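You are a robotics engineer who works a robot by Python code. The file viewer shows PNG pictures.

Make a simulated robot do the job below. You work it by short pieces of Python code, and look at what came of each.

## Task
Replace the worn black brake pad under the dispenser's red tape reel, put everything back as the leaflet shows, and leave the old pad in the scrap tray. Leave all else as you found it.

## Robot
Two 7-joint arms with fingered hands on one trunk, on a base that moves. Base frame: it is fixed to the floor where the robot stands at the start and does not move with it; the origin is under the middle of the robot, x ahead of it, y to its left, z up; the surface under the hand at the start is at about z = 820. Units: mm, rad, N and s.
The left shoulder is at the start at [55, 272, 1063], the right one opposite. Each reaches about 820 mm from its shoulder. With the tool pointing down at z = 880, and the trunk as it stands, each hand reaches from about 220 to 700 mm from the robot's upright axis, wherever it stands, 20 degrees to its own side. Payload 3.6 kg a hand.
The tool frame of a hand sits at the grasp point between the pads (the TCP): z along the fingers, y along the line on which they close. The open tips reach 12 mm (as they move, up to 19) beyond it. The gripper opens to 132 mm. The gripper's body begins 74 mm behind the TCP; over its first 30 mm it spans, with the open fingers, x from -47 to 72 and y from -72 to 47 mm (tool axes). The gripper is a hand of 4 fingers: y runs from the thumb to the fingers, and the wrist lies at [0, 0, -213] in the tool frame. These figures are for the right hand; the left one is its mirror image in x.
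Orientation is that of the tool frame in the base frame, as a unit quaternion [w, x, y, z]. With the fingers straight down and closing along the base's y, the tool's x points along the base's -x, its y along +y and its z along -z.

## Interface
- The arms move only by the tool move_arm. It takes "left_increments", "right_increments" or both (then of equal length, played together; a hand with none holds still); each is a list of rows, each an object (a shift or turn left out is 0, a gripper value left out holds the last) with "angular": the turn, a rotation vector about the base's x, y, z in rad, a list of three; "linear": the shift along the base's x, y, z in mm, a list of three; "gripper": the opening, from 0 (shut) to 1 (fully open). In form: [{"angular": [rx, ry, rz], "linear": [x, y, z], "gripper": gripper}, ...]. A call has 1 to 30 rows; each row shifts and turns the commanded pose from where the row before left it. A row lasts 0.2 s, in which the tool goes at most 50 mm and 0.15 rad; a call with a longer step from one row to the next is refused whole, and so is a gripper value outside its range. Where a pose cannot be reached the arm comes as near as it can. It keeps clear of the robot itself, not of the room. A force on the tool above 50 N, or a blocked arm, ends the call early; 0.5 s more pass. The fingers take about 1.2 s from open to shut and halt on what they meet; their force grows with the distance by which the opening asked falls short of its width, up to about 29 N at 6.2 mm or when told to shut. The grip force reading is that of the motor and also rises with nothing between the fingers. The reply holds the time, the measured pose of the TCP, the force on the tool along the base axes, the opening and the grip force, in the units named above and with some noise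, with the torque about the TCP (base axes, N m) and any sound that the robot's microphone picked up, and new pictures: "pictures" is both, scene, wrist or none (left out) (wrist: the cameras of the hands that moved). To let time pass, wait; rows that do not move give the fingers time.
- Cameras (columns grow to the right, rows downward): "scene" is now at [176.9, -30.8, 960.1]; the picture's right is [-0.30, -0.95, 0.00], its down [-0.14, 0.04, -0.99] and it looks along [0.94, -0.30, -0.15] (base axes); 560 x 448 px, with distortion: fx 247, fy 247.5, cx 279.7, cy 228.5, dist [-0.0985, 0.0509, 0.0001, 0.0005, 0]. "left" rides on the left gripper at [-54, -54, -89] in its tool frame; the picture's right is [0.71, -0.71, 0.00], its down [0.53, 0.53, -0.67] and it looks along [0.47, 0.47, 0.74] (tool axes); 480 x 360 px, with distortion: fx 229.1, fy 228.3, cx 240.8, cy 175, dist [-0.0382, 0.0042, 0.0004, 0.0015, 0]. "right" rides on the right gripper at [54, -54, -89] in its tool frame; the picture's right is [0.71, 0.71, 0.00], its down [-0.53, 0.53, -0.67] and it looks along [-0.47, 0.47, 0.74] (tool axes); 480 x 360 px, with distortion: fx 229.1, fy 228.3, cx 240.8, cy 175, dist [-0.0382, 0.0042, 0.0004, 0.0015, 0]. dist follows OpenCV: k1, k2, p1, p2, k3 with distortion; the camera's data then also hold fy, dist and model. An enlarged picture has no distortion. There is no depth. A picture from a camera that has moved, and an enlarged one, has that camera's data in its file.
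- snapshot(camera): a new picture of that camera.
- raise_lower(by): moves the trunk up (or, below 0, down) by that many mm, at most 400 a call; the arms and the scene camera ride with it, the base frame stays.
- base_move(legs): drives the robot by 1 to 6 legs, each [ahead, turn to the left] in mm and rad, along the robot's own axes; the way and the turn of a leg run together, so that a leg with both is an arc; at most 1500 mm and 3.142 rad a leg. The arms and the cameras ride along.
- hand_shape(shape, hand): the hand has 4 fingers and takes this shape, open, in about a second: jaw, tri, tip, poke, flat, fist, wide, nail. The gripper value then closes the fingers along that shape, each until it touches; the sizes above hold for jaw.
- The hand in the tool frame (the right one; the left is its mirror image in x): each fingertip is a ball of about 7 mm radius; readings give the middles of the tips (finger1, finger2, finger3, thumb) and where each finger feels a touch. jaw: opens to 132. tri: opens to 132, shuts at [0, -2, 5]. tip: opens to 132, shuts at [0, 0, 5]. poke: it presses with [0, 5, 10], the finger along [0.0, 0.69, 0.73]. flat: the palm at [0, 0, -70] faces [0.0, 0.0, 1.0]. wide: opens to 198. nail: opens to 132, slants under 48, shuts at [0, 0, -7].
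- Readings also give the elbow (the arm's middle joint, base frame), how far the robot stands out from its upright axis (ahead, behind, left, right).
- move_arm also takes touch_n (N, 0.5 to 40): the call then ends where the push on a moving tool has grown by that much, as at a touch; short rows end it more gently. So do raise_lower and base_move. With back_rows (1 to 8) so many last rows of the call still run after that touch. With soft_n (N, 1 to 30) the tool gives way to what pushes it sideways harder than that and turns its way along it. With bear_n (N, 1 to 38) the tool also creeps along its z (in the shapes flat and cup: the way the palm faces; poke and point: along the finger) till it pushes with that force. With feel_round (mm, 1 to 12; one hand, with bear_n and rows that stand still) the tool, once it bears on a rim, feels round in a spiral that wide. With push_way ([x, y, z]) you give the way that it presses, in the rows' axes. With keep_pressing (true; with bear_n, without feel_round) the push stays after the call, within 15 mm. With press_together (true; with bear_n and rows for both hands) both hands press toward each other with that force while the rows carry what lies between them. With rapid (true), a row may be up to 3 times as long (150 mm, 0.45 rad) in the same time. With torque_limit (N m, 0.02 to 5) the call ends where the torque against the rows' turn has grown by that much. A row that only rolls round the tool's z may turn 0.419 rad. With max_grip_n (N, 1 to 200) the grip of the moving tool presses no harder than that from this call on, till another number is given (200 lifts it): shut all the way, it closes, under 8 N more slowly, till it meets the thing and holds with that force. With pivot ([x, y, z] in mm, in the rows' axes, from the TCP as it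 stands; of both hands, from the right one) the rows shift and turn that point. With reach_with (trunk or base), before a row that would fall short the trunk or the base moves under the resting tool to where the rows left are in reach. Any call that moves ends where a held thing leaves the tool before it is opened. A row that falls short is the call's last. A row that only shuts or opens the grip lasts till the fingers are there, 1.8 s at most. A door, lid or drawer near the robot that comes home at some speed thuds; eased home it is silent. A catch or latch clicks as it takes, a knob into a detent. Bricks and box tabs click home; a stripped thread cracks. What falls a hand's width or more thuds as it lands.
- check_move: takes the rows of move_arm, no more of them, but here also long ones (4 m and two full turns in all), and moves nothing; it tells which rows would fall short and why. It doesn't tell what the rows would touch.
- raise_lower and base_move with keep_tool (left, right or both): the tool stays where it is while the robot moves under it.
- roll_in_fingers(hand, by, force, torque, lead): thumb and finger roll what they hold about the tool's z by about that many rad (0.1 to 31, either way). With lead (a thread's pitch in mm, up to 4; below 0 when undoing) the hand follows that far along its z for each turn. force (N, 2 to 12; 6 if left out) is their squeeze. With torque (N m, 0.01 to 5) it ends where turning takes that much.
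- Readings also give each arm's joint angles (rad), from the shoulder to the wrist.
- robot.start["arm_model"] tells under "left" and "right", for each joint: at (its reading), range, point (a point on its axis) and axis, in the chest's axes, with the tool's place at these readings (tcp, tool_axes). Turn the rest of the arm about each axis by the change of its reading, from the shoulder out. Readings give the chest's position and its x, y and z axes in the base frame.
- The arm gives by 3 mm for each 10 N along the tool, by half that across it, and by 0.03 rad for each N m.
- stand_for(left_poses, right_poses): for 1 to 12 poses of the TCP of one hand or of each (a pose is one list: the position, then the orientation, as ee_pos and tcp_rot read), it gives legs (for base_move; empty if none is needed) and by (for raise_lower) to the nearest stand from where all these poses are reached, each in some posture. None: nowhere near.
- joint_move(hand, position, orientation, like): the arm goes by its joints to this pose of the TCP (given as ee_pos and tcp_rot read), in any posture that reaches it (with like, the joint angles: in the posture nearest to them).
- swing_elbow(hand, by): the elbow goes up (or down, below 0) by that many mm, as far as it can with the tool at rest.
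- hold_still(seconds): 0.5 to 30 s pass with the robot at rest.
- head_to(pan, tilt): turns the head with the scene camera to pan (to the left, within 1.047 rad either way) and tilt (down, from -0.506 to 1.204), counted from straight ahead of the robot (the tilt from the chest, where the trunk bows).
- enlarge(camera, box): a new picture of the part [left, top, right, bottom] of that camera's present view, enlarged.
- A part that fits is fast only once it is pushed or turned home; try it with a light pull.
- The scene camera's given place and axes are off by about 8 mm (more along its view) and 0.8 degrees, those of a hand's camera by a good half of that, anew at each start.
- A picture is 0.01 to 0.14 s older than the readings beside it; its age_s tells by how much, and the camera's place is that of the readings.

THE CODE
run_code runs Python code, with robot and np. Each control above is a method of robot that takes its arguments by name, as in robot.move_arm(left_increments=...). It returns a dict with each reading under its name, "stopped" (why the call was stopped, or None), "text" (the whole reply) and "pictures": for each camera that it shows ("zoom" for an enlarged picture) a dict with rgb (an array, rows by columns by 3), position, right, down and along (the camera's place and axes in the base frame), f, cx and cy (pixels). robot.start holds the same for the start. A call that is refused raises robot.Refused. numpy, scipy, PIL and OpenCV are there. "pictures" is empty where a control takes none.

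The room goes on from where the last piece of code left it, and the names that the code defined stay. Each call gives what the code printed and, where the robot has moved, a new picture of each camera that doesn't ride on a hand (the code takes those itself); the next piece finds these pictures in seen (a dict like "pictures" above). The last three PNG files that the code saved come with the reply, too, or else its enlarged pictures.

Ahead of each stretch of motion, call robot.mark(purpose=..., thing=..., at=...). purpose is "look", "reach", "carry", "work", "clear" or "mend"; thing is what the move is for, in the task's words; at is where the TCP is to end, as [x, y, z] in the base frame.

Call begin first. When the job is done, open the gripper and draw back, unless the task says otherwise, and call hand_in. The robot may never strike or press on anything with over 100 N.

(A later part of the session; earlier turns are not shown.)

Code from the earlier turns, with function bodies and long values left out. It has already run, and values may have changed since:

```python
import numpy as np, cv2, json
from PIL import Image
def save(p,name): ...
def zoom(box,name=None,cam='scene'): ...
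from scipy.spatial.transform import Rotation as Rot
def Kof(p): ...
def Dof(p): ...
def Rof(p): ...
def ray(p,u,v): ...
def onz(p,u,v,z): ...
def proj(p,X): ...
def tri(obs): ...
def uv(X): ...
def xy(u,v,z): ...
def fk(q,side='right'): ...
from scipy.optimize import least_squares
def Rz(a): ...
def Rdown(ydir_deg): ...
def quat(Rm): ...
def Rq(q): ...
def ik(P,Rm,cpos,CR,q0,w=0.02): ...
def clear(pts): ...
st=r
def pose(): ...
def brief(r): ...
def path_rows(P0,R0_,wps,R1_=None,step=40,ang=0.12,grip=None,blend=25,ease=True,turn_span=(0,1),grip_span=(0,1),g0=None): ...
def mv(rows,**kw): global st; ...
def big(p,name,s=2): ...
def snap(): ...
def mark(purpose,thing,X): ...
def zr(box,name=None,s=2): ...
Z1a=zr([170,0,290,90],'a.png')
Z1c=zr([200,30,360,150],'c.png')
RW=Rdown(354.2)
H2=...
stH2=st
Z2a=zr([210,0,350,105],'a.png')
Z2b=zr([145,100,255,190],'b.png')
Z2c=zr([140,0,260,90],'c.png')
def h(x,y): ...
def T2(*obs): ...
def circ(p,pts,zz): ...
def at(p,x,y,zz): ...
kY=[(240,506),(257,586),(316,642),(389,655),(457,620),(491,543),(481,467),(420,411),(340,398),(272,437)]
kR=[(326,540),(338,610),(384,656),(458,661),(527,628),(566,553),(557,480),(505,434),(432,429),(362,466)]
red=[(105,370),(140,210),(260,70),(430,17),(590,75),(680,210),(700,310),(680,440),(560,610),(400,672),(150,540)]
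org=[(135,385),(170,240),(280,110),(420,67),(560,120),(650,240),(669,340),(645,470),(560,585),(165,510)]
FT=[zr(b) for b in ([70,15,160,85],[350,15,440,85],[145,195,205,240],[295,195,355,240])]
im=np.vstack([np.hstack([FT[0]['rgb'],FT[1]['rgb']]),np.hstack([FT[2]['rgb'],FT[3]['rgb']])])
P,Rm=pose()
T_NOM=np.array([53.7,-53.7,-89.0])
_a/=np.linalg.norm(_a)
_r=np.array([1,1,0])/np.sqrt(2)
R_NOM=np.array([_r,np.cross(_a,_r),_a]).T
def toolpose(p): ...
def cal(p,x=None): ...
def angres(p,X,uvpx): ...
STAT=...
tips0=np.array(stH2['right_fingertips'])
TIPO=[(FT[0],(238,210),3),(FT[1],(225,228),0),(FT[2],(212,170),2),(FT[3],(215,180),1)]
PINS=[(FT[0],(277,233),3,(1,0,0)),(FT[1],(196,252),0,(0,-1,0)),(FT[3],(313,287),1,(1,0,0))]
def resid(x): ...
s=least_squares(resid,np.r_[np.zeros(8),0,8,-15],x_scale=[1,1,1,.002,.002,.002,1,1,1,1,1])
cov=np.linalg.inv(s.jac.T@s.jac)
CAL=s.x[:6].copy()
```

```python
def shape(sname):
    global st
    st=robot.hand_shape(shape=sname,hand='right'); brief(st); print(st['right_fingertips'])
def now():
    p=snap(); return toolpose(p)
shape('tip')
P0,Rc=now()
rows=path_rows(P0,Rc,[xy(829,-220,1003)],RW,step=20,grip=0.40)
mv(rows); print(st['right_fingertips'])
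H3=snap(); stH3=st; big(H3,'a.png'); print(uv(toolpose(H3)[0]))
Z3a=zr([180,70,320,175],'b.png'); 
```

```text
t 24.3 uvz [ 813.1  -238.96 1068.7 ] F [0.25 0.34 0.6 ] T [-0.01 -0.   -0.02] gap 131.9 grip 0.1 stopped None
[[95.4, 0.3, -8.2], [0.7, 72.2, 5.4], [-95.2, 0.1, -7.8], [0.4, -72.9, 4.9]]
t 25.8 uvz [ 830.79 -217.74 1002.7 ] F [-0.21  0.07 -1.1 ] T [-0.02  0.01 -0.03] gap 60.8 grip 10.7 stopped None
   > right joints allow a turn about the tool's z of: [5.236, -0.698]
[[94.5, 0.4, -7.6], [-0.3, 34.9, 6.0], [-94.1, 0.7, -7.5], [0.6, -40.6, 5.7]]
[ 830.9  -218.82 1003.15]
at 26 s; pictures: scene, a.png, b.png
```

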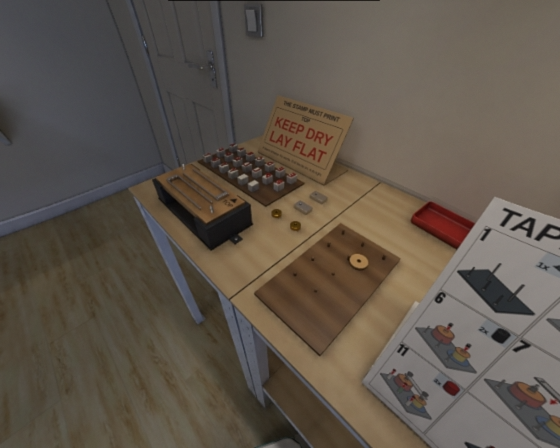

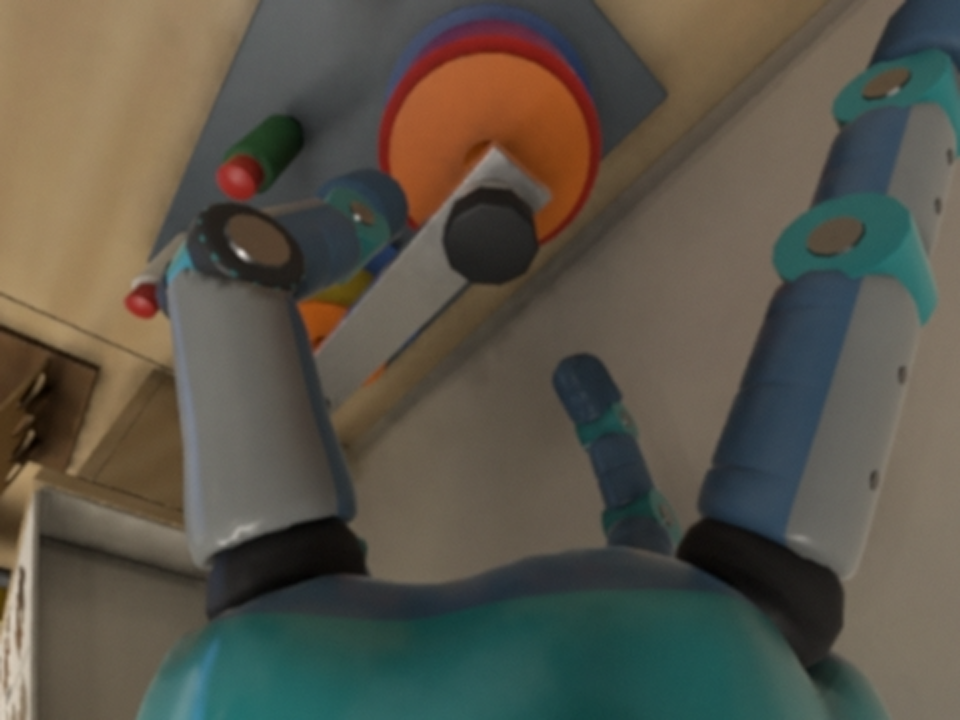

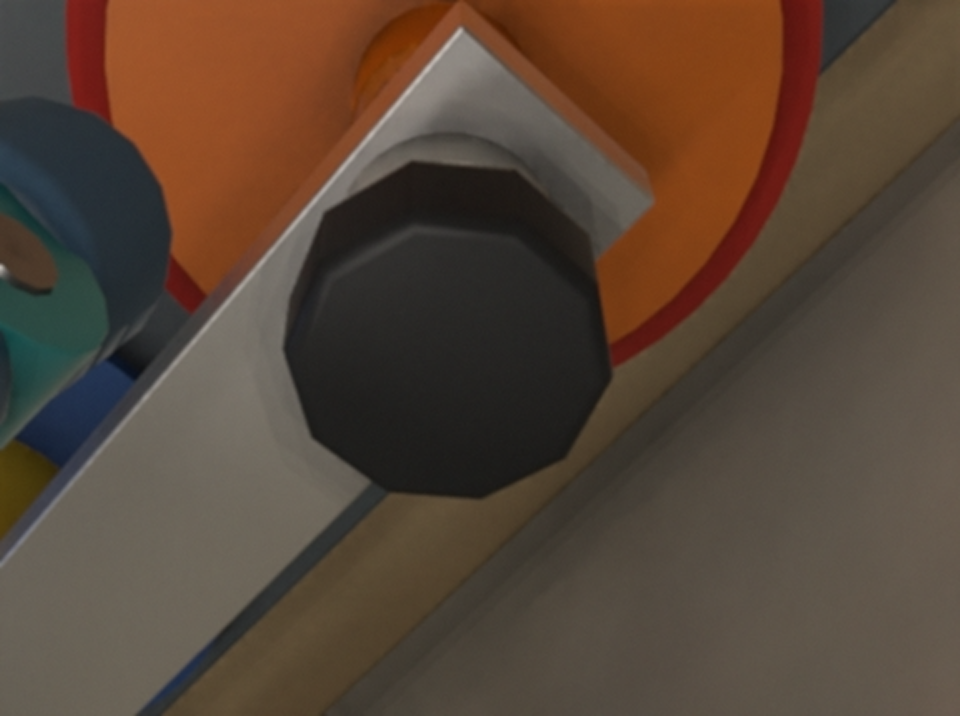

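```python
Z3b=zr([50,45,190,165],'a.png'); Z3c=zr([180,0,350,128],'b.png'); Z3d=zr([150,70,330,225],'c.png')
```

```text
at 26 s; pictures: a.png, b.png, c.png
```

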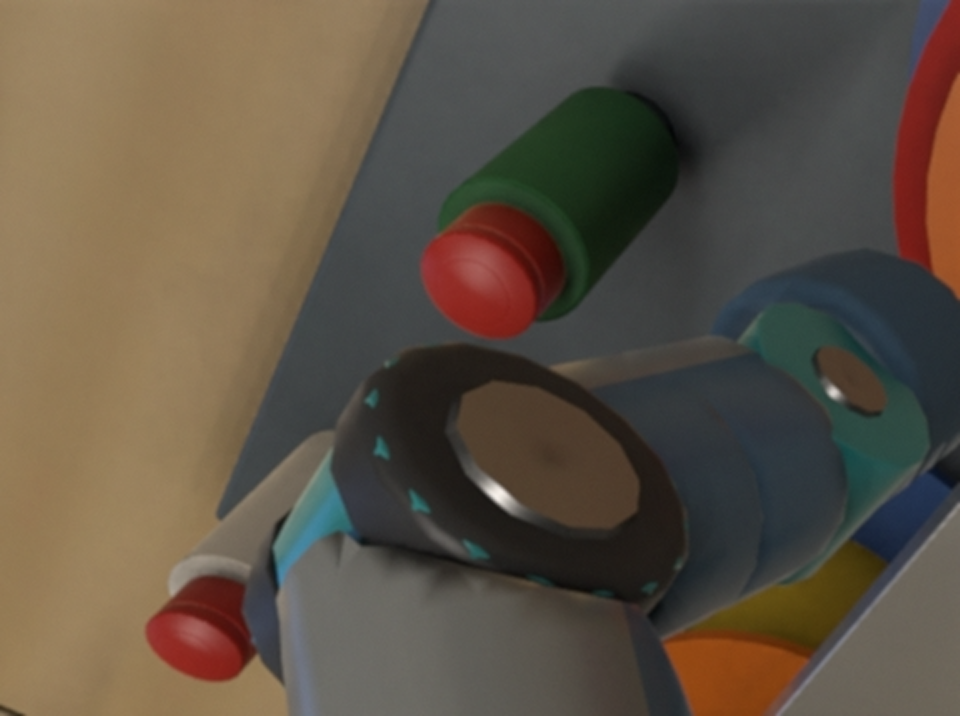

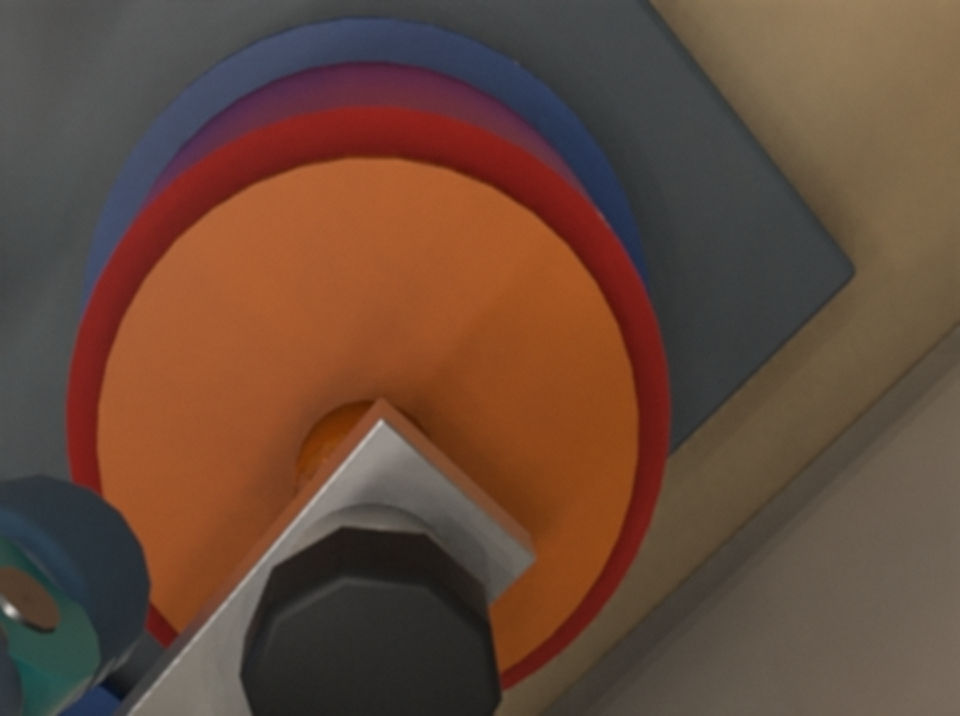

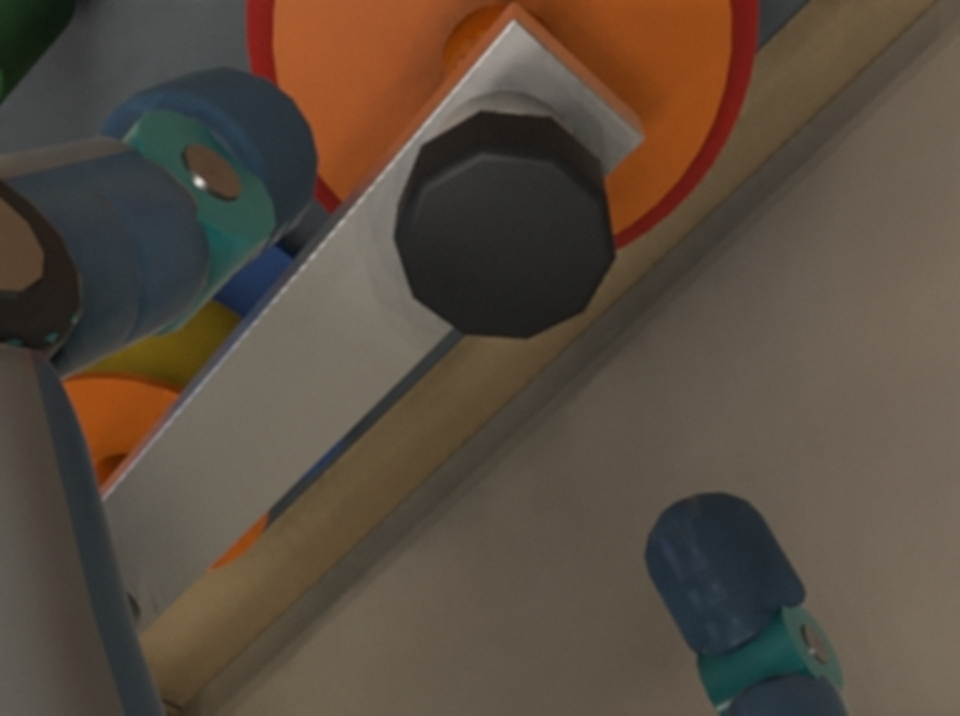

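```python
STAT={'yk':[(Z1a,h(366,526)),(Z2b,h(361,590))],'gc':[(Z1c,h(158,599)),(Z2c,h(230,490)),(Z3b,h(480,283))],'bc':[(Z1a,h(545,449)),(Z2b,h(263,494))],
 'bl1':[(Z2a,h(450,302)),(Z3a,h(461,28))],'bl2':[(Z2a,h(585,446)),(Z3a,h(653,203))],
 'k1':[(Z2a,h(338,610)),(Z3a,h(312,436))],'k2':[(Z2a,h(384,656)),(Z3a,h(388,491))],'k3':[(Z2a,h(458,661)),(Z3a,h(482,498))],'k4':[(Z2a,h(527,628)),(Z3a,h(564,459))],'k5':[(Z2a,h(566,553)),(Z3a,h(612,372))],
 'baseBL':[(Z2a,h(874,213)),(Z3c,h(854,270))],'baseFR':[(Z1c,h(671,205)),(Z3b,h(218,516))],'wc':[(Z1c,h(517,374)),(Z3b,h(195,647))]}
def key(p): return tuple(np.round(p['position'],1))
def nudge(q,n):
    q=dict(q); Rn=Rot.from_rotvec(n[3:]).as_matrix(); q['position']=q['position']+n[:3]
    for k in ('right','down','along'): q[k]=Rn@q[k]
    return q
def BA(verbose=True):
    global CAL
    keys=sorted({key(p) for ob in STAT.values() for p,_ in ob}); ki={k:i for i,k in enumerate(keys)}
    und={}
    def cdir(p,px):
        kk=(id(p),px)
        if kk not in und: und[kk]=Rof(p).T@ray(p,*px)[1]
        return und[kk]
    def resid(x):
        out=[x[:3]/3.0,x[3:6]/0.006]; N=x[11:].reshape(-1,6); out+= [(N[:,:3]/0.4).ravel(),(N[:,3:]/0.0015).ravel()]
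        cache={}
        def cam(p):
            if key(p) not in cache: cache[key(p)]=nudge(cal(p,x[:6]),N[ki[key(p)]])
            return cache[key(p)]
        Xs={}
        for k,ob in STAT.items():
            rs=[(cam(p)['position'],Rof(cam(p))@cdir(p,px),Rof(cam(p))) for p,px in ob]
            A=sum(np.eye(3)-np.outer(d,d) for o,d,_ in rs); b=sum((np.eye(3)-np.outer(d,d))@o for o,d,_ in rs); X=np.linalg.solve(A,b); Xs[k]=X
            for o,d,Rc_ in rs: w=X-o; out.append(Rc_.T[:2]@(w-d*(w@d))/0.3)
        out.append(np.array([Xs['bc'][2]-Xs['bl1'][2],Xs['bc'][2]-Xs['bl2'][2],Xs['baseBL'][2]-Xs['baseFR'][2],Xs['gc'][2]-Xs['wc'][2]])/0.5)
        dr,dz,pr,pt,pz=x[6:11]; out.append(np.array([dr/2,dz/3,(pr)/8,(pt-8)/3,(pz+15)/10]))
        for p,px,i in TIPO:
            P,Rt=toolpose(p); t=tips0[i].copy(); rad=np.r_[t[:2],0]/np.linalg.norm(t[:2]); t=t+rad*dr+[0,0,dz]
            out.append(angres(cal(p,x[:6]),P+Rt@t,px)/2.0)
        for p,px,i,tg in PINS:
            P,Rt=toolpose(p); t=tips0[i].copy(); rad=np.r_[t[:2],0]/np.linalg.norm(t[:2]); t=t+rad*pr+np.array(tg)*pt+[0,0,pz]
            out.append(angres(cal(p,x[:6]),P+Rt@t,px)/0.4)
        resid.Xs=Xs
        return np.concatenate(out)
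    x0=np.r_[CAL,0,0,-4,7,-15,np.zeros(6*len(keys))]
    s=least_squares(resid,x0,x_scale=np.r_[1,1,1,.002,.002,.002,1,1,1,1,1,np.tile([1,1,1,.002,.002,.002],len(keys))]); resid(s.x)
    cov=np.linalg.inv(s.jac.T@s.jac); sd=np.sqrt(np.diag(cov))
    print('t',s.x[:3],sd[:3],'r',np.degrees(s.x[3:6]),np.degrees(sd[3:6]),s.x[6:11],'cost',s.cost,'n',len(s.fun))
    CAL=s.x[:6].copy()
    if verbose:
        for k,X in resid.Xs.items(): print(k,uv(X))
    return s,resid.Xs
s,Xs=BA()
kR3=[(285,350),(312,436),(388,491),(482,498),(564,459),(612,372),(519,232),(420,224)]
red3=[(67,420),(100,270),(215,145),(370,106),(530,155),(640,280),(670,410),(640,545),(530,672)]
org3=[(97,440),(125,310),(225,200),(370,157),(510,200),(612,310),(639,430),(615,545),(520,655)]
for zz in (950,953,956,959,962): print(zz,circ(cal(Z1a),kY,zz),circ(cal(Z2a),kR,zz),circ(cal(Z3a),kR3,zz))
for zz in (880,885,890,895): print('reel',zz,circ(cal(Z2a),red,zz),circ(cal(Z3c),red3,zz))
```

```text
t [-4.72  1.01  1.27] [0.43 1.62 1.95] r [-0.34  0.06 -0.31] [0.22 0.15 0.16] [ -0.08  -0.39  -4.23   5.87 -14.48] cost 13.685368568213855 n 101
yk [ 824.36 -362.36  961.13]
gc [ 746.63 -288.96  901.53]
bc [ 810.29 -379.12  933.82]
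bl1 [ 815.53 -201.54  933.52]
bl2 [ 842.71 -201.96  934.05]
k1 [ 823.91 -234.75  958.91]
k2 [ 833.91 -235.67  957.66]
k3 [ 841.44 -229.34  959.23]
k4 [ 844.63 -220.13  960.07]
k5 [ 841.54 -210.23  959.6 ]
baseBL [ 891.46 -148.07  827.12]
baseFR [ 705.73 -431.39  827.07]
wc [ 730.34 -387.61  902.25]
950 (array([ 822.41, -358.91]), np.float64(32.5), 0.38) (array([ 831.95, -221.46]), np.float64(32.4), 0.27) (array([ 833.53, -224.44]), np.float64(33.0), 0.29)
953 (array([ 822.82, -359.78]), np.float64(32.1), 0.37) (array([ 830.94, -220.93]), np.float64(32.0), 0.26) (array([ 832.4 , -223.17]), np.float64(32.3), 0.28)
956 (array([ 823.22, -360.65]), np.float64(31.7), 0.37) (array([ 829.93, -220.4 ]), np.float64(31.5), 0.26) (array([ 831.27, -221.89]), np.float64(31.6), 0.27)
959 (array([ 823.63, -361.52]), np.float64(31.3), 0.36) (array([ 828.93, -219.87]), np.float64(31.0), 0.26) (array([ 830.14, -220.62]), np.float64(30.9), 0.27)
962 (array([ 824.04, -362.39]), np.float64(30.9), 0.36) (array([ 827.92, -219.33]), np.float64(30.5), 0.25) (array([ 829.01, -219.35]), np.float64(30.2), 0.26)
reel 880 (array([ 830.  , -219.96]), np.float64(99.9), 0.16) (array([ 830.99, -221.52]), np.float64(100.7), 0.25)
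reel 885 (array([ 828.78, -219.32]), np.float64(98.1), 0.15) (array([ 829.79, -220.17]), np.float64(98.3), 0.24)
reel 890 (array([ 827.56, -218.69]), np.float64(96.3), 0.15) (array([ 828.59, -218.81]), np.float64(96.0), 0.24)
reel 895 (array([ 826.34, -218.05]), np.float64(94.5), 0.15) (array([ 827.39, -217.46]), np.float64(93.6), 0.23)
at 26 s; pictures: none, as the robot has not moved
```

```python
RW=Rdown(357.9)
PR=np.array([829.3,-219.9]); PY=np.array([824.0,-362.0])
def go(wps,R1_=None,step=40,grip=None,blend=25,ang=0.12,turn_span=(0,1),grip_span=(0,1),ease=True,**kw):
    P0,Rc=now()
    rows=path_rows(P0,Rc,[xy(*w) for w in wps],RW if R1_ is None else R1_,step=step,grip=grip,blend=blend,ang=ang,turn_span=turn_span,grip_span=grip_span,ease=ease)
    return mv(rows,**kw)
def where():
    P,Rm=now(); e=Rot.from_matrix(Rm@RW.T).as_rotvec(); print('now',uv(P),'rot err (uvz)',uv(e)*1000,'tips',st['right_fingertips']); return uv(P)
mark('reach','knob over the red reel',xy(*PR,959.5))
go([(*PR,959.5)],step=15,grip=0.36,touch_n=6)
where(); H4=snap(); big(H4,'a.png'); Z4=zr([170,90,330,210],'b.png')
```

```text
t 27.9 uvz [ 828.94 -218.83  957.6 ] F [ 0.46 -0.33  0.2 ] T [ 0.01 -0.03  0.01] gap 47.4 grip 0.1 stopped None
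   > right joints allow a turn about the tool's z of: [5.411, -0.698]
now [ 828.6  -219.59  957.18] rot err (uvz) [ 4.73 -2.68 -8.51] tips [[91.7, -0.6, -5.8], [-0.2, 30.4, 5.1], [-90.7, 0.7, -5.3], [0.3, -30.2, 4.9]]
at 28 s; pictures: scene, a.png, b.png
```

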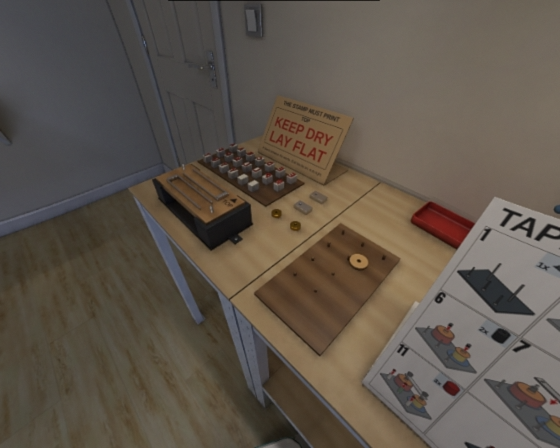

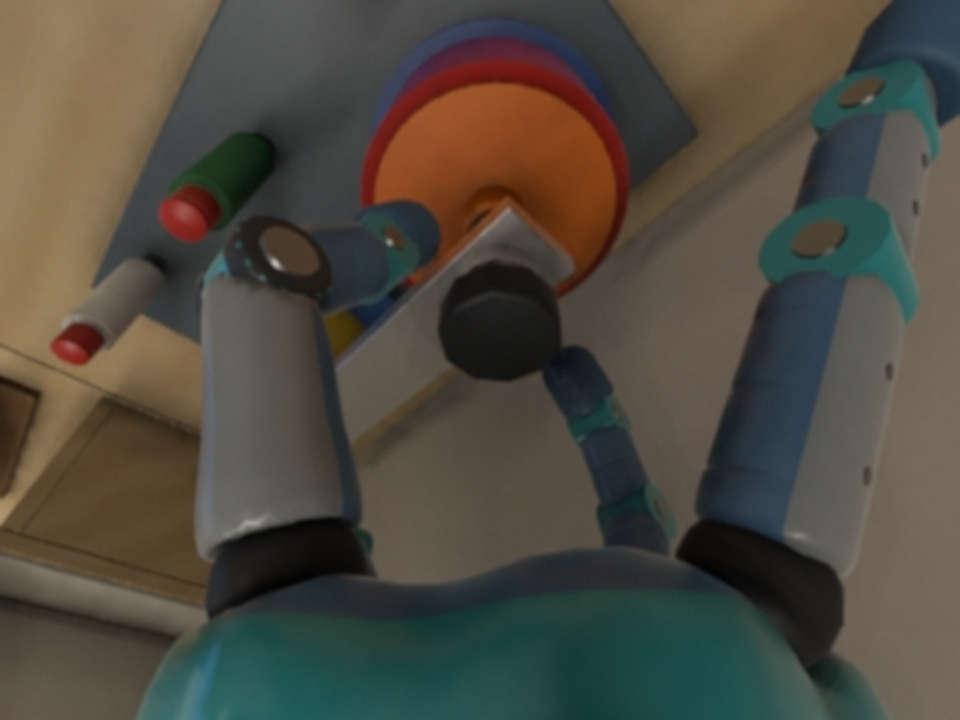

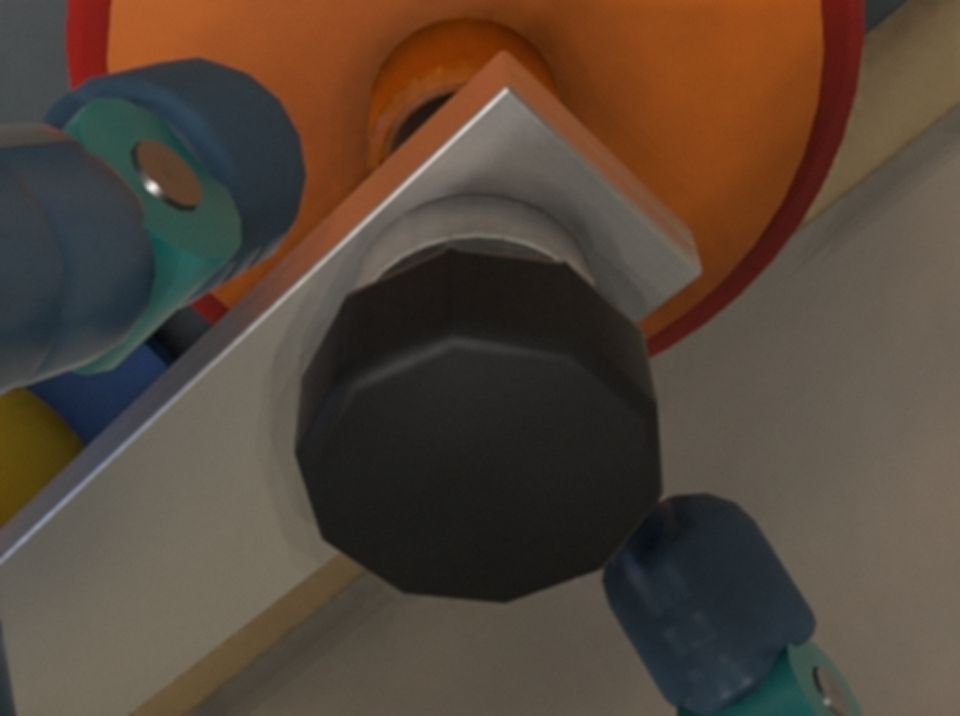

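```python
Z4b=zr([15,55,155,190]); Z4c=zr([170,0,360,150])
for k,px in dict(bl1=(506,89),bl2=(701,272),k1=(323,538),k2=(404,594),k3=(508,602),k4=(600,569),k5=(662,494)).items(): STAT[k].append((Z4,h(*px)))
STAT['baseBL'].append((H4,h(697,132))); STAT['baseFR'].append((H4,h(93,284))); STAT['gc'].append((H4,h(184,217))); STAT['wc'].append((H4,h(73,347)))
s,Xs=BA()
kR4=[(295,450),(323,538),(404,594),(508,602),(600,569),(662,494),(447,338),(570,350)]
for zz in (956,959,962): print(zz,circ(cal(Z2a),kR,zz),circ(cal(Z3a),kR3,zz),circ(cal(Z4),kR4,zz))
def zon(p,x,y,uv0,rad=0):
    # height at which the ray passes the vertical line through uv0 (near side at rad)
    o,d=ray(p,*h(x,y)); o=uv(o); d=uv(d); t=((np.array(uv0)-o[:2])@d[:2])/(d[:2]@d[:2]); t-=rad/np.linalg.norm(d[:2]); return round(o[2]+t*d[2],1)
c4=cal(Z4)
print('head top/bot',zon(c4,447,338,PR,15.2),zon(c4,451,248,PR,15.2))
for rad in (11,12,13): print('washer',rad,zon(c4,476,196,PR,rad),zon(c4,474,234,PR,rad))
print('bar bottom',zon(c4,503,50,uv(Xs['bl1'])[:2]))
print('washer base',circ(c4,[(362,268),(400,218),(476,196),(545,215),(585,255)],uv(Xs['bl1'])[2]))
for rad in (11,12,13): print('hub',rad,zon(c4,462,18,PR,rad),zon(c4,452,70,PR,rad))
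```

```text
t [-4.76  0.66  0.7 ] [0.41 1.59 1.88] r [-0.38  0.12 -0.31] [0.19 0.14 0.16] [  0.22  -0.13  -3.73   6.05 -14.26] cost 37.49598409054403 n 129
yk [ 824.61 -363.05  960.5 ]
gc [ 746.11 -289.39  899.76]
bc [ 810.49 -379.91  933.1 ]
bl1 [ 815.28 -201.21  933.53]
bl2 [ 842.47 -201.61  933.94]
k1 [ 823.52 -234.22  959.47]
k2 [ 833.08 -234.51  959.73]
k3 [ 840.94 -228.67  960.03]
k4 [ 844.3  -219.81  960.12]
k5 [ 840.69 -209.62  960.97]
baseBL [ 892.47 -147.47  823.74]
baseFR [ 704.92 -432.71  824.26]
wc [ 729.49 -388.44  899.37]
956 (array([ 829.81, -219.95]), np.float64(31.5), 0.26) (array([ 831.1 , -221.51]), np.float64(31.6), 0.27) (array([ 831.16, -222.05]), np.float64(31.9), 0.3)
959 (array([ 828.8 , -219.42]), np.float64(31.1), 0.26) (array([ 829.96, -220.23]), np.float64(30.9), 0.27) (array([ 829.27, -220.25]), np.float64(30.8), 0.29)
962 (array([ 827.79, -218.88]), np.float64(30.6), 0.25) (array([ 828.83, -218.96]), np.float64(30.2), 0.26) (array([ 827.38, -218.44]), np.float64(29.8), 0.28)
head top/bot 959.7 946.5
washer 11 930.4 937.3
washer 12 932.2 939.0
washer 13 934.0 940.7
bar bottom 925.4
washer base (array([ 828.58, -219.12]), np.float64(23.5), 0.09)
hub 11 888.0 902.2
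hub 12 890.5 904.4
hub 13 892.9 906.6
at 28 s; pictures: 075_zoom.png, 076_zoom.png
```

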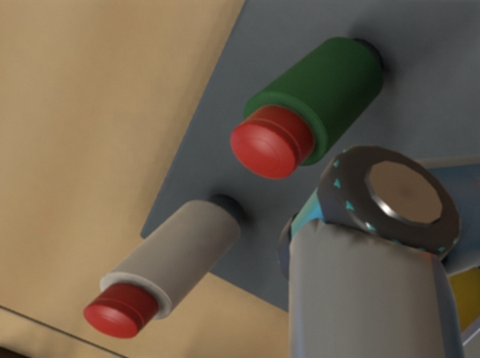

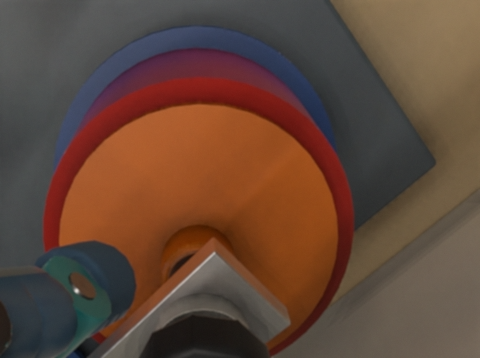

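```python
PR=np.array([828.7,-219.5])
mark('work','knob over the red reel',xy(*PR,960))
def roll(**kw):
    global st
    st=robot.roll_in_fingers(hand='right',**kw); brief(st); print({k:v for k,v in st.items() if k not in robot.start})
roll(by=-9.4,force=8,lead=-1.5)
where(); H5=snap(); big(H5,'a.png'); Z5=zr([170,90,330,210],'b.png')
```

```text
t 67.0 uvz [ 834.57 -196.12  953.3 ] F [-2.55  1.43  0.7 ] T [-0.    0.03 -0.03] gap 0.2 grip 0.0 stopped the grip shut on nothing
   > left_mean force: [-0.19, -0.24, -0.63]
   > right_mean force: [-0.82, 1.85, 0.83]
   > right_touch: [-, -, -, [-4.6, -11.6, 1.7]]
   > fingers rolled: -3.805
   > strokes: 4
{'left_mean force': [-0.19, -0.24, -0.63], 'right_mean force': [-0.82, 1.85, 0.83], 'right_touch': [None, None, None, [-4.6, -11.6, 1.7]], 'fingers rolled': -3.805, 'strokes': 4}
now [ 835.09 -196.04  954.05] rot err (uvz) [ -0.62   1.43 147.52] tips [[96.3, -0.3, -9.1], [0.9, 2.5, 4.9], [-95.9, -0.2, -8.6], [0.3, -9.9, 6.6]]
at 67 s; pictures: scene, a.png, b.png
```

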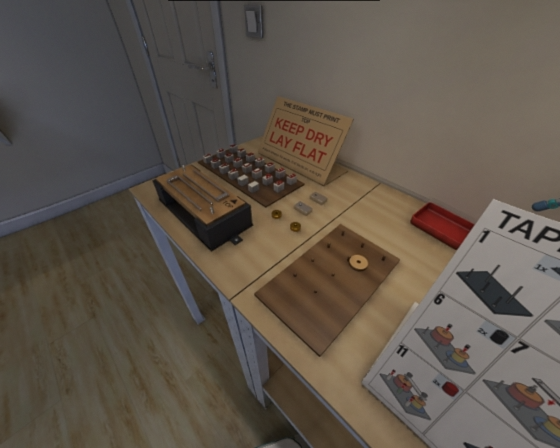

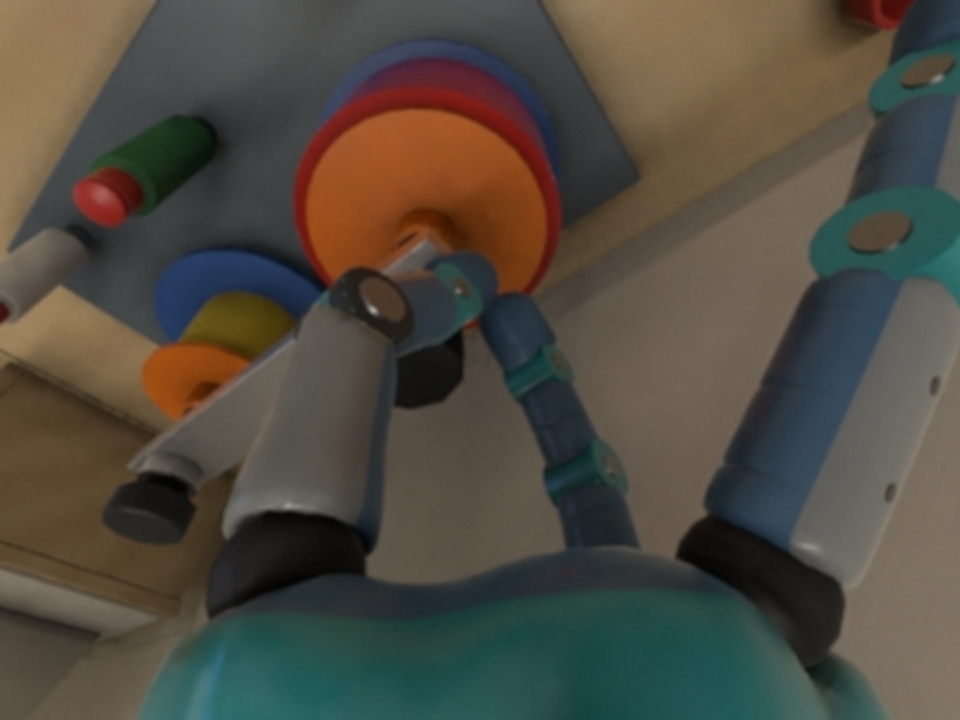

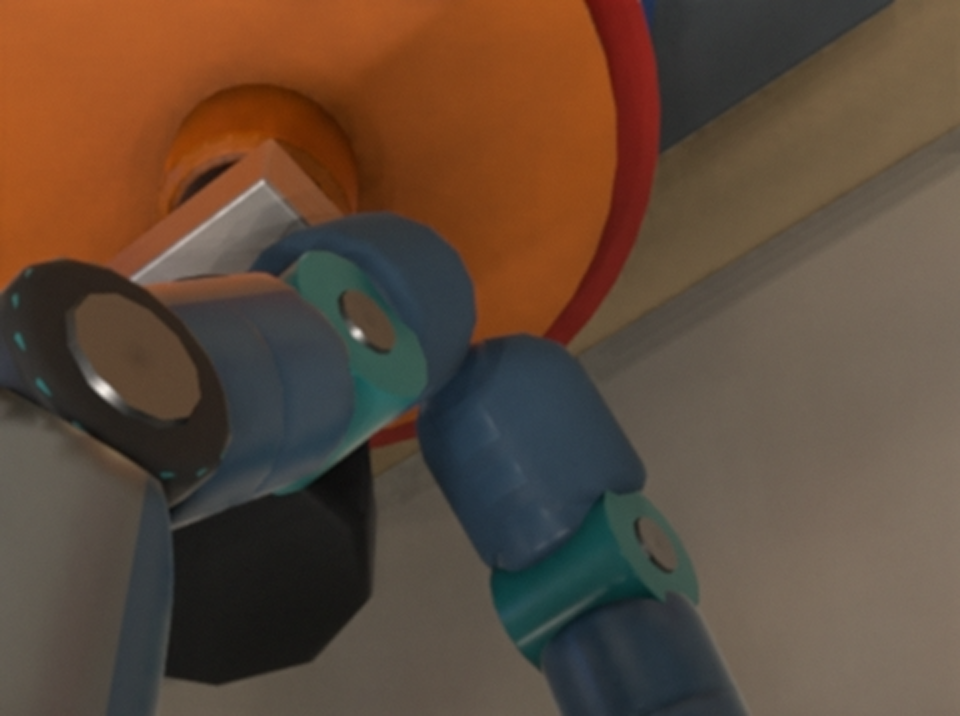

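```python
print(st['text'])
c5=cal(Z5); cH5=cal(H5)
print('bar corner',at(c5,263,181,933.5),'was',uv(Xs['bl1']))
print('base BL',at(cH5,640,177,824),'was',uv(Xs['baseBL']))
print('green',at(cH5,100,200,900),'was',uv(Xs['gc']))
Z5b=zr([40,210,130,280],'a.png')
for zz in (960,961,962,963):
    W=np.array([at(c5,x,y,zz)[:2] for x,y in [(218,684),(313,661),(371,594)]])-PR
    print(zz,np.linalg.norm(W,axis=1),np.degrees(np.arctan2(W[:,1],W[:,0])))
W=np.array([uv(Xs[k])[:2] for k in ('k1','k2','k3','k4','k5')])-PR; print(np.linalg.norm(W,axis=1),np.degrees(np.arctan2(W[:,1],W[:,0])))
```

```text
clock: 67.0
left_ee_pos: [380.1, 83.2, 1510.3]
left_tcp_rot: [-0.001, -0.431, 0.902, 0.0]
left_force: [0.2, -0.7, -0.2]
left_mean force: [-0.19, -0.24, -0.63]
left_torque: [-0.01, 0.01, 0.01]
left_finger_gap: 131.7
left_grip_force: 0.1
left_shape: jaw
left_fingertips: [[-73.4, 0.0, 4.3], [0.1, 73.2, 4.9], [73.2, -0.6, 5.0], [-0.4, -73.0, 4.8]]
left_joint angles: [2.288, 0.276, -1.101, 0.901, -1.044, 2.007, -0.246]
left_elbow: [138.5, 166.0, 1588.6]
right_ee_pos: [795.3, -320.1, 953.3]
right_tcp_rot: [-0.001, 0.721, 0.693, -0.001]
right_force: [-2.3, 1.8, 0.7]
right_mean force: [-0.82, 1.85, 0.83]
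right_torque: [0.0, 0.03, -0.03]
right_finger_gap: 0.2
right_grip_force: 0.0
right_shape: tip
right_fingertips: [[96.3, -0.3, -9.1], [0.9, 2.5, 4.9], [-95.9, -0.2, -8.6], [0.3, -9.9, 6.6]]
right_touch: [-, -, -, [-4.6, -11.6, 1.7]]
right_joint angles: [0.887, 1.609, -1.787, 1.45, -1.197, 0.674, -2.377]
right_elbow: [635.3, -425.5, 1384.8]
trunk travel left (down, up): [-639.0, 37.0]
robot x, y, heading: [113.3, -145.3, 0.89]
stands out: [430.0, 260.0, 347.0, 708.0]
chest position: [111.4, -147.9, 1361.2]
chest axes: [[0.6286, 0.7777, -0.0012], [-0.7777, 0.6286, -0.0002], [0.0006, 0.0011, 1.0]]
head pan, tilt: [-0.25, 0.749]
fingers rolled: -3.805
strokes: 4
stopped: the grip shut on nothing
bar corner [ 811.19 -201.69  933.5 ] was [ 815.28 -201.21  933.53]
base BL [ 887.1  -146.49  824.  ] was [ 892.47 -147.47  823.74]
green [ 742.79 -291.95  900.  ] was [ 746.11 -289.39  899.76]
960 [13.32 12.36 13.03] [-45.9   -1.67  47.19]
961 [12.13 11.55 13.05] [-45.51   2.21  51.73]
962 [10.93 10.8  13.16] [-45.03   6.66  56.22]
963 [ 9.73 10.13 13.34] [-44.44  11.73  60.61]
[15.61 15.64 15.29 15.6  15.54] [-109.39  -73.72  -36.83   -1.14   39.5 ]
at 67 s; pictures: a.png
```

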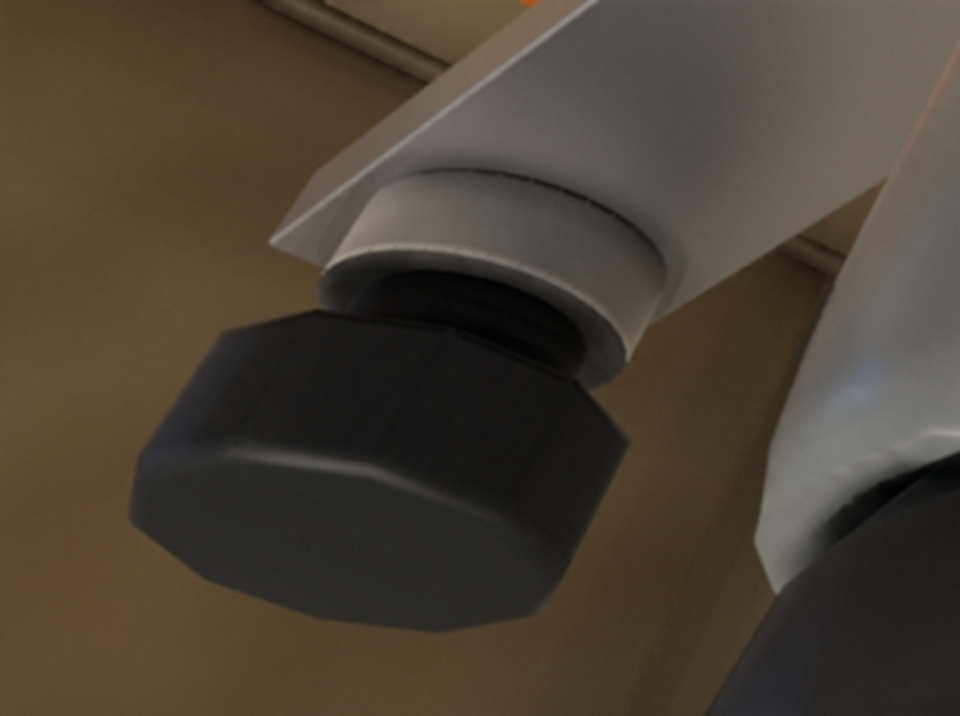

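```python
mark('mend','knob over the red reel',xy(831,-192,959))
def rel(du=0,dv=0,dz=0,n=1,turn=0,grip=None,**kw):
    d=xy(du,dv,dz)/n
    row={'linear':[float(x) for x in d],'angular':[0,0,float(turn)/n]}
    if grip is not None: row['gripper']=float(grip)
    return mv([dict(row) for _ in range(n)],**kw)
rel(-3,4,5,n=2)
shape('jaw')
where(); H6=snap(); big(H6,'a.png'); Z6=zr([140,95,300,215],'b.png'); Z6c=zr([170,0,360,150],'c.png')
```

```text
t 67.9 uvz [ 832.39 -193.11  957.4 ] F [-0.14  0.28  0.  ] T [-0.02 -0.04 -0.01] gap 0.2 grip 28.9 stopped None
   > right joints allow a turn about the tool's z of: [5.585, -0.698]
t 68.8 uvz [ 832.09 -193.16  957.6 ] F [-0.62 -0.6   0.5 ] T [0.03 0.   0.02] gap 126.5 grip 0.0 stopped None
[[72.7, 0.7, 4.4], [-0.4, 68.2, 7.1], [-73.1, -0.3, 4.8], [0.0, -68.3, 6.8]]
now [ 832.23 -193.77  957.27] rot err (uvz) [  0.33   0.2  149.37] tips [[72.7, 0.7, 4.4], [-0.4, 68.2, 7.1], [-73.1, -0.3, 4.8], [0.0, -68.3, 6.8]]
at 69 s; pictures: scene, a.png, b.png, c.png
```

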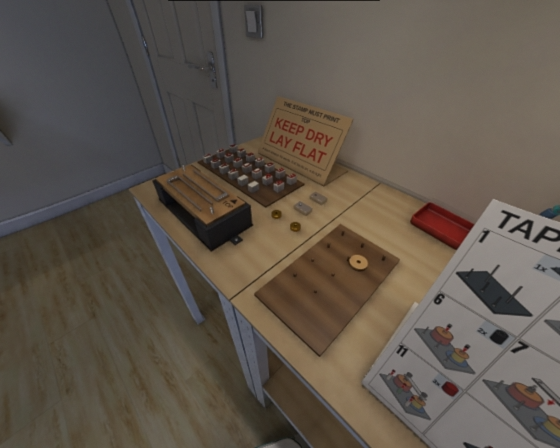

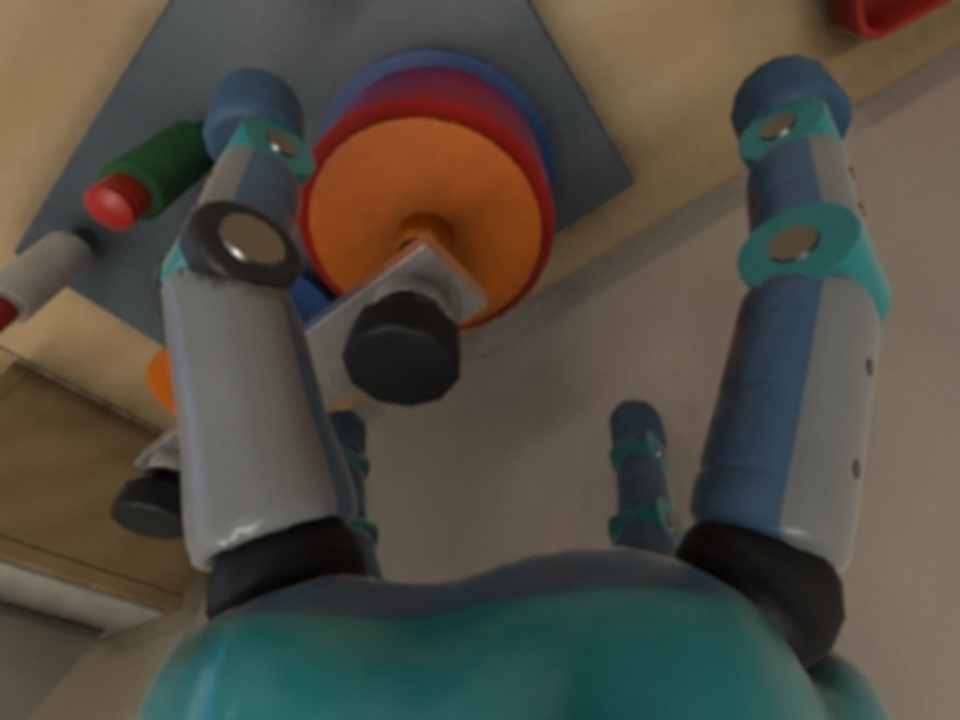

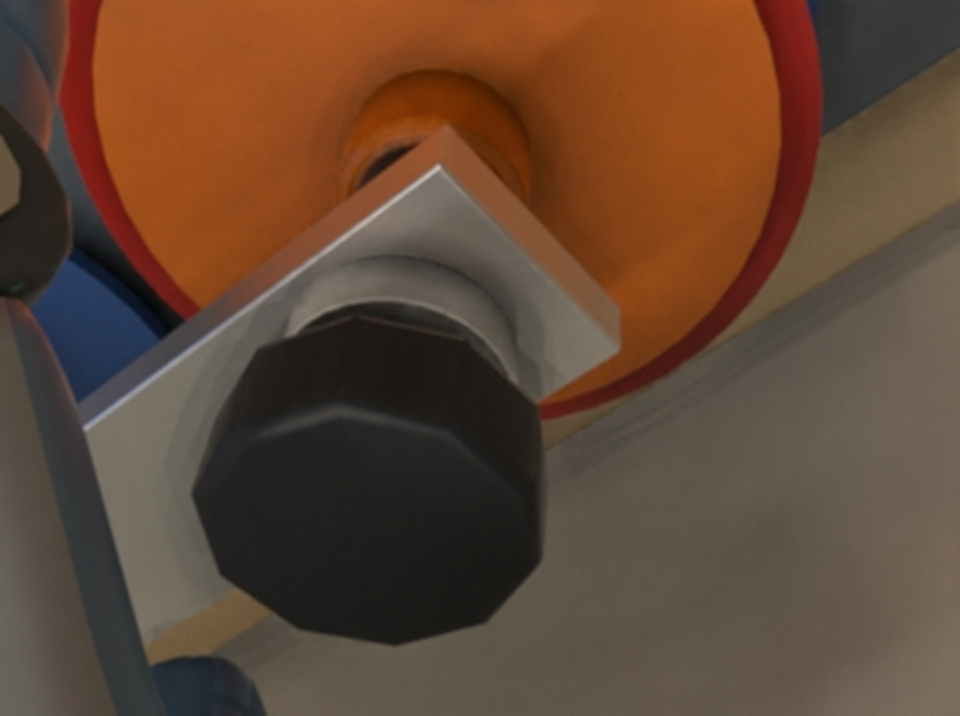

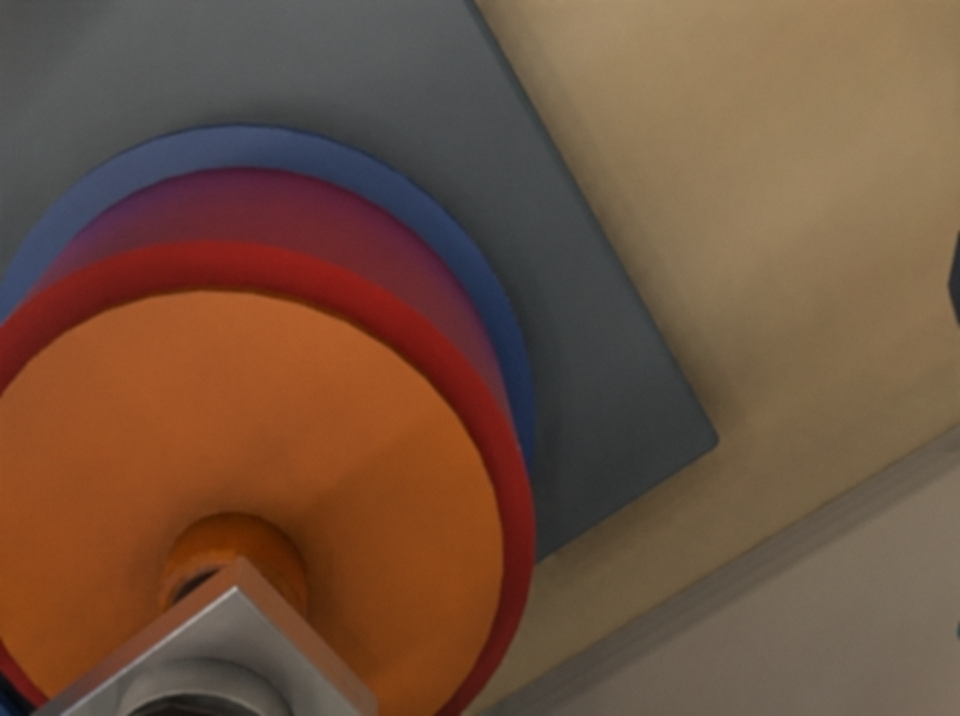

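```python
c6=cal(Z6); cH6=cal(H6); c6c=cal(Z6c)
print('bar corners',at(c6,439,166,933.5),at(c6,620,349,933.5),'was',uv(Xs['bl1']),uv(Xs['bl2']))
print('base BL',at(c6c,718,440,824),'was',uv(Xs['baseBL']),'FR',at(cH6,16,252,824),uv(Xs['baseFR']))
print('edge',at(c6c,955,424,815),at(c6c,470,712,815),' was',at(cal(Z2a),955,297,815),at(cal(Z2a),530,712,815))
k6=[(192,495),(220,576),(300,629),(395,645),(487,622),(541,558),(447,430),(335,405)]
for zz in (959,960,961,962):
    cc,d,e=circ(c6,k6,zz); W=np.array([at(c6,x,y,zz)[:2] for x,y in k6])-cc; print(zz,cc,d,e,(np.degrees(np.arctan2(W[:,1],W[:,0]))%36))
print('washer base',circ(c6,[(300,295),(335,268),(395,257),(460,275),(505,320)],933.5))
print('Y knob',circ(cal(Z5b),[(129,515),(205,579),(322,619),(440,632),(533,617),(372,466),(238,453)],960))
```

```text
bar corners [ 810.23 -202.18  933.5 ] [ 837.44 -201.91  933.5 ] was [ 815.28 -201.21  933.53] [ 842.47 -201.61  933.94]
base BL [ 886.38 -147.2   824.  ] was [ 892.47 -147.47  823.74] FR [ 704.92 -437.94  824.  ] [ 704.92 -432.71  824.26]
edge [ 919.89 -104.68  815.  ] [ 918.05 -232.05  815.  ]  was [ 920.46 -143.87  815.  ] [ 920.28 -258.74  815.  ]
959 [ 824.83 -221.32] 30.9 0.3 [33.25 35.95  1.21  0.96  2.55  5.36  0.75  1.31]
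960 [ 824.21 -220.52] 30.5 0.29 [33.25 35.95  1.21  0.96  2.55  5.36  0.75  1.31]
961 [ 823.59 -219.71] 30.2 0.29 [33.25 35.95  1.21  0.96  2.55  5.36  0.75  1.31]
962 [ 822.97 -218.9 ] 29.8 0.29 [33.25 35.95  1.21  0.96  2.55  5.36  0.75  1.31]
washer base (array([ 823.82, -220.29]), np.float64(23.9), 0.03)
Y knob (array([ 824.55, -365.57]), np.float64(30.8), 0.2)
at 69 s; pictures: none, as the robot has not moved
```

```python
PR=np.array([823.9,-220.3]); PY=np.array([824.5,-364.0])
RW=Rdown(360.4)
mark('reach','knob over the red reel',xy(*PR,959))
P0,Rc=now()
rows=path_rows(P0,Rc,[xy(*PR,959)],Rdown(260),ang=0.145,grip=0.37,grip_span=(0.45,1))
# do the shift in the first half
tot=np.sum([x['linear'] for x in rows],axis=0); n=len(rows); m=n//2
for i,x in enumerate(rows): x['linear']=[float(a) for a in (tot/m if i<m else np.zeros(3))]
print(np.sum([x['angular'] for x in rows],axis=0))
mv(rows)
where(); H7=snap(); big(H7,'a.png'); Z7=zr([170,90,330,210],'b.png'); print(st['right_joint angles'])
```

```text
[-0.    0.   -1.86]
t 72.1 uvz [ 823.65 -219.95  960.3 ] F [0.45 0.37 0.5 ] T [-0.01  0.01 -0.01] gap 43.2 grip 0.1 stopped None
   > right joints allow a turn about the tool's z of: [3.665, -2.443]
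now [ 824.03 -219.16  959.6 ] rot err (uvz) [    3.11     0.89 -1754.94] tips [[22.1, 0.0, 3.1], [0.0, 22.5, 3.9], [-23.4, -0.3, 3.0], [0.3, -26.0, 3.3]]
[0.993, 1.677, -1.955, 1.534, -1.175, 0.607, -0.538]
at 72 s; pictures: scene, a.png, b.png
```

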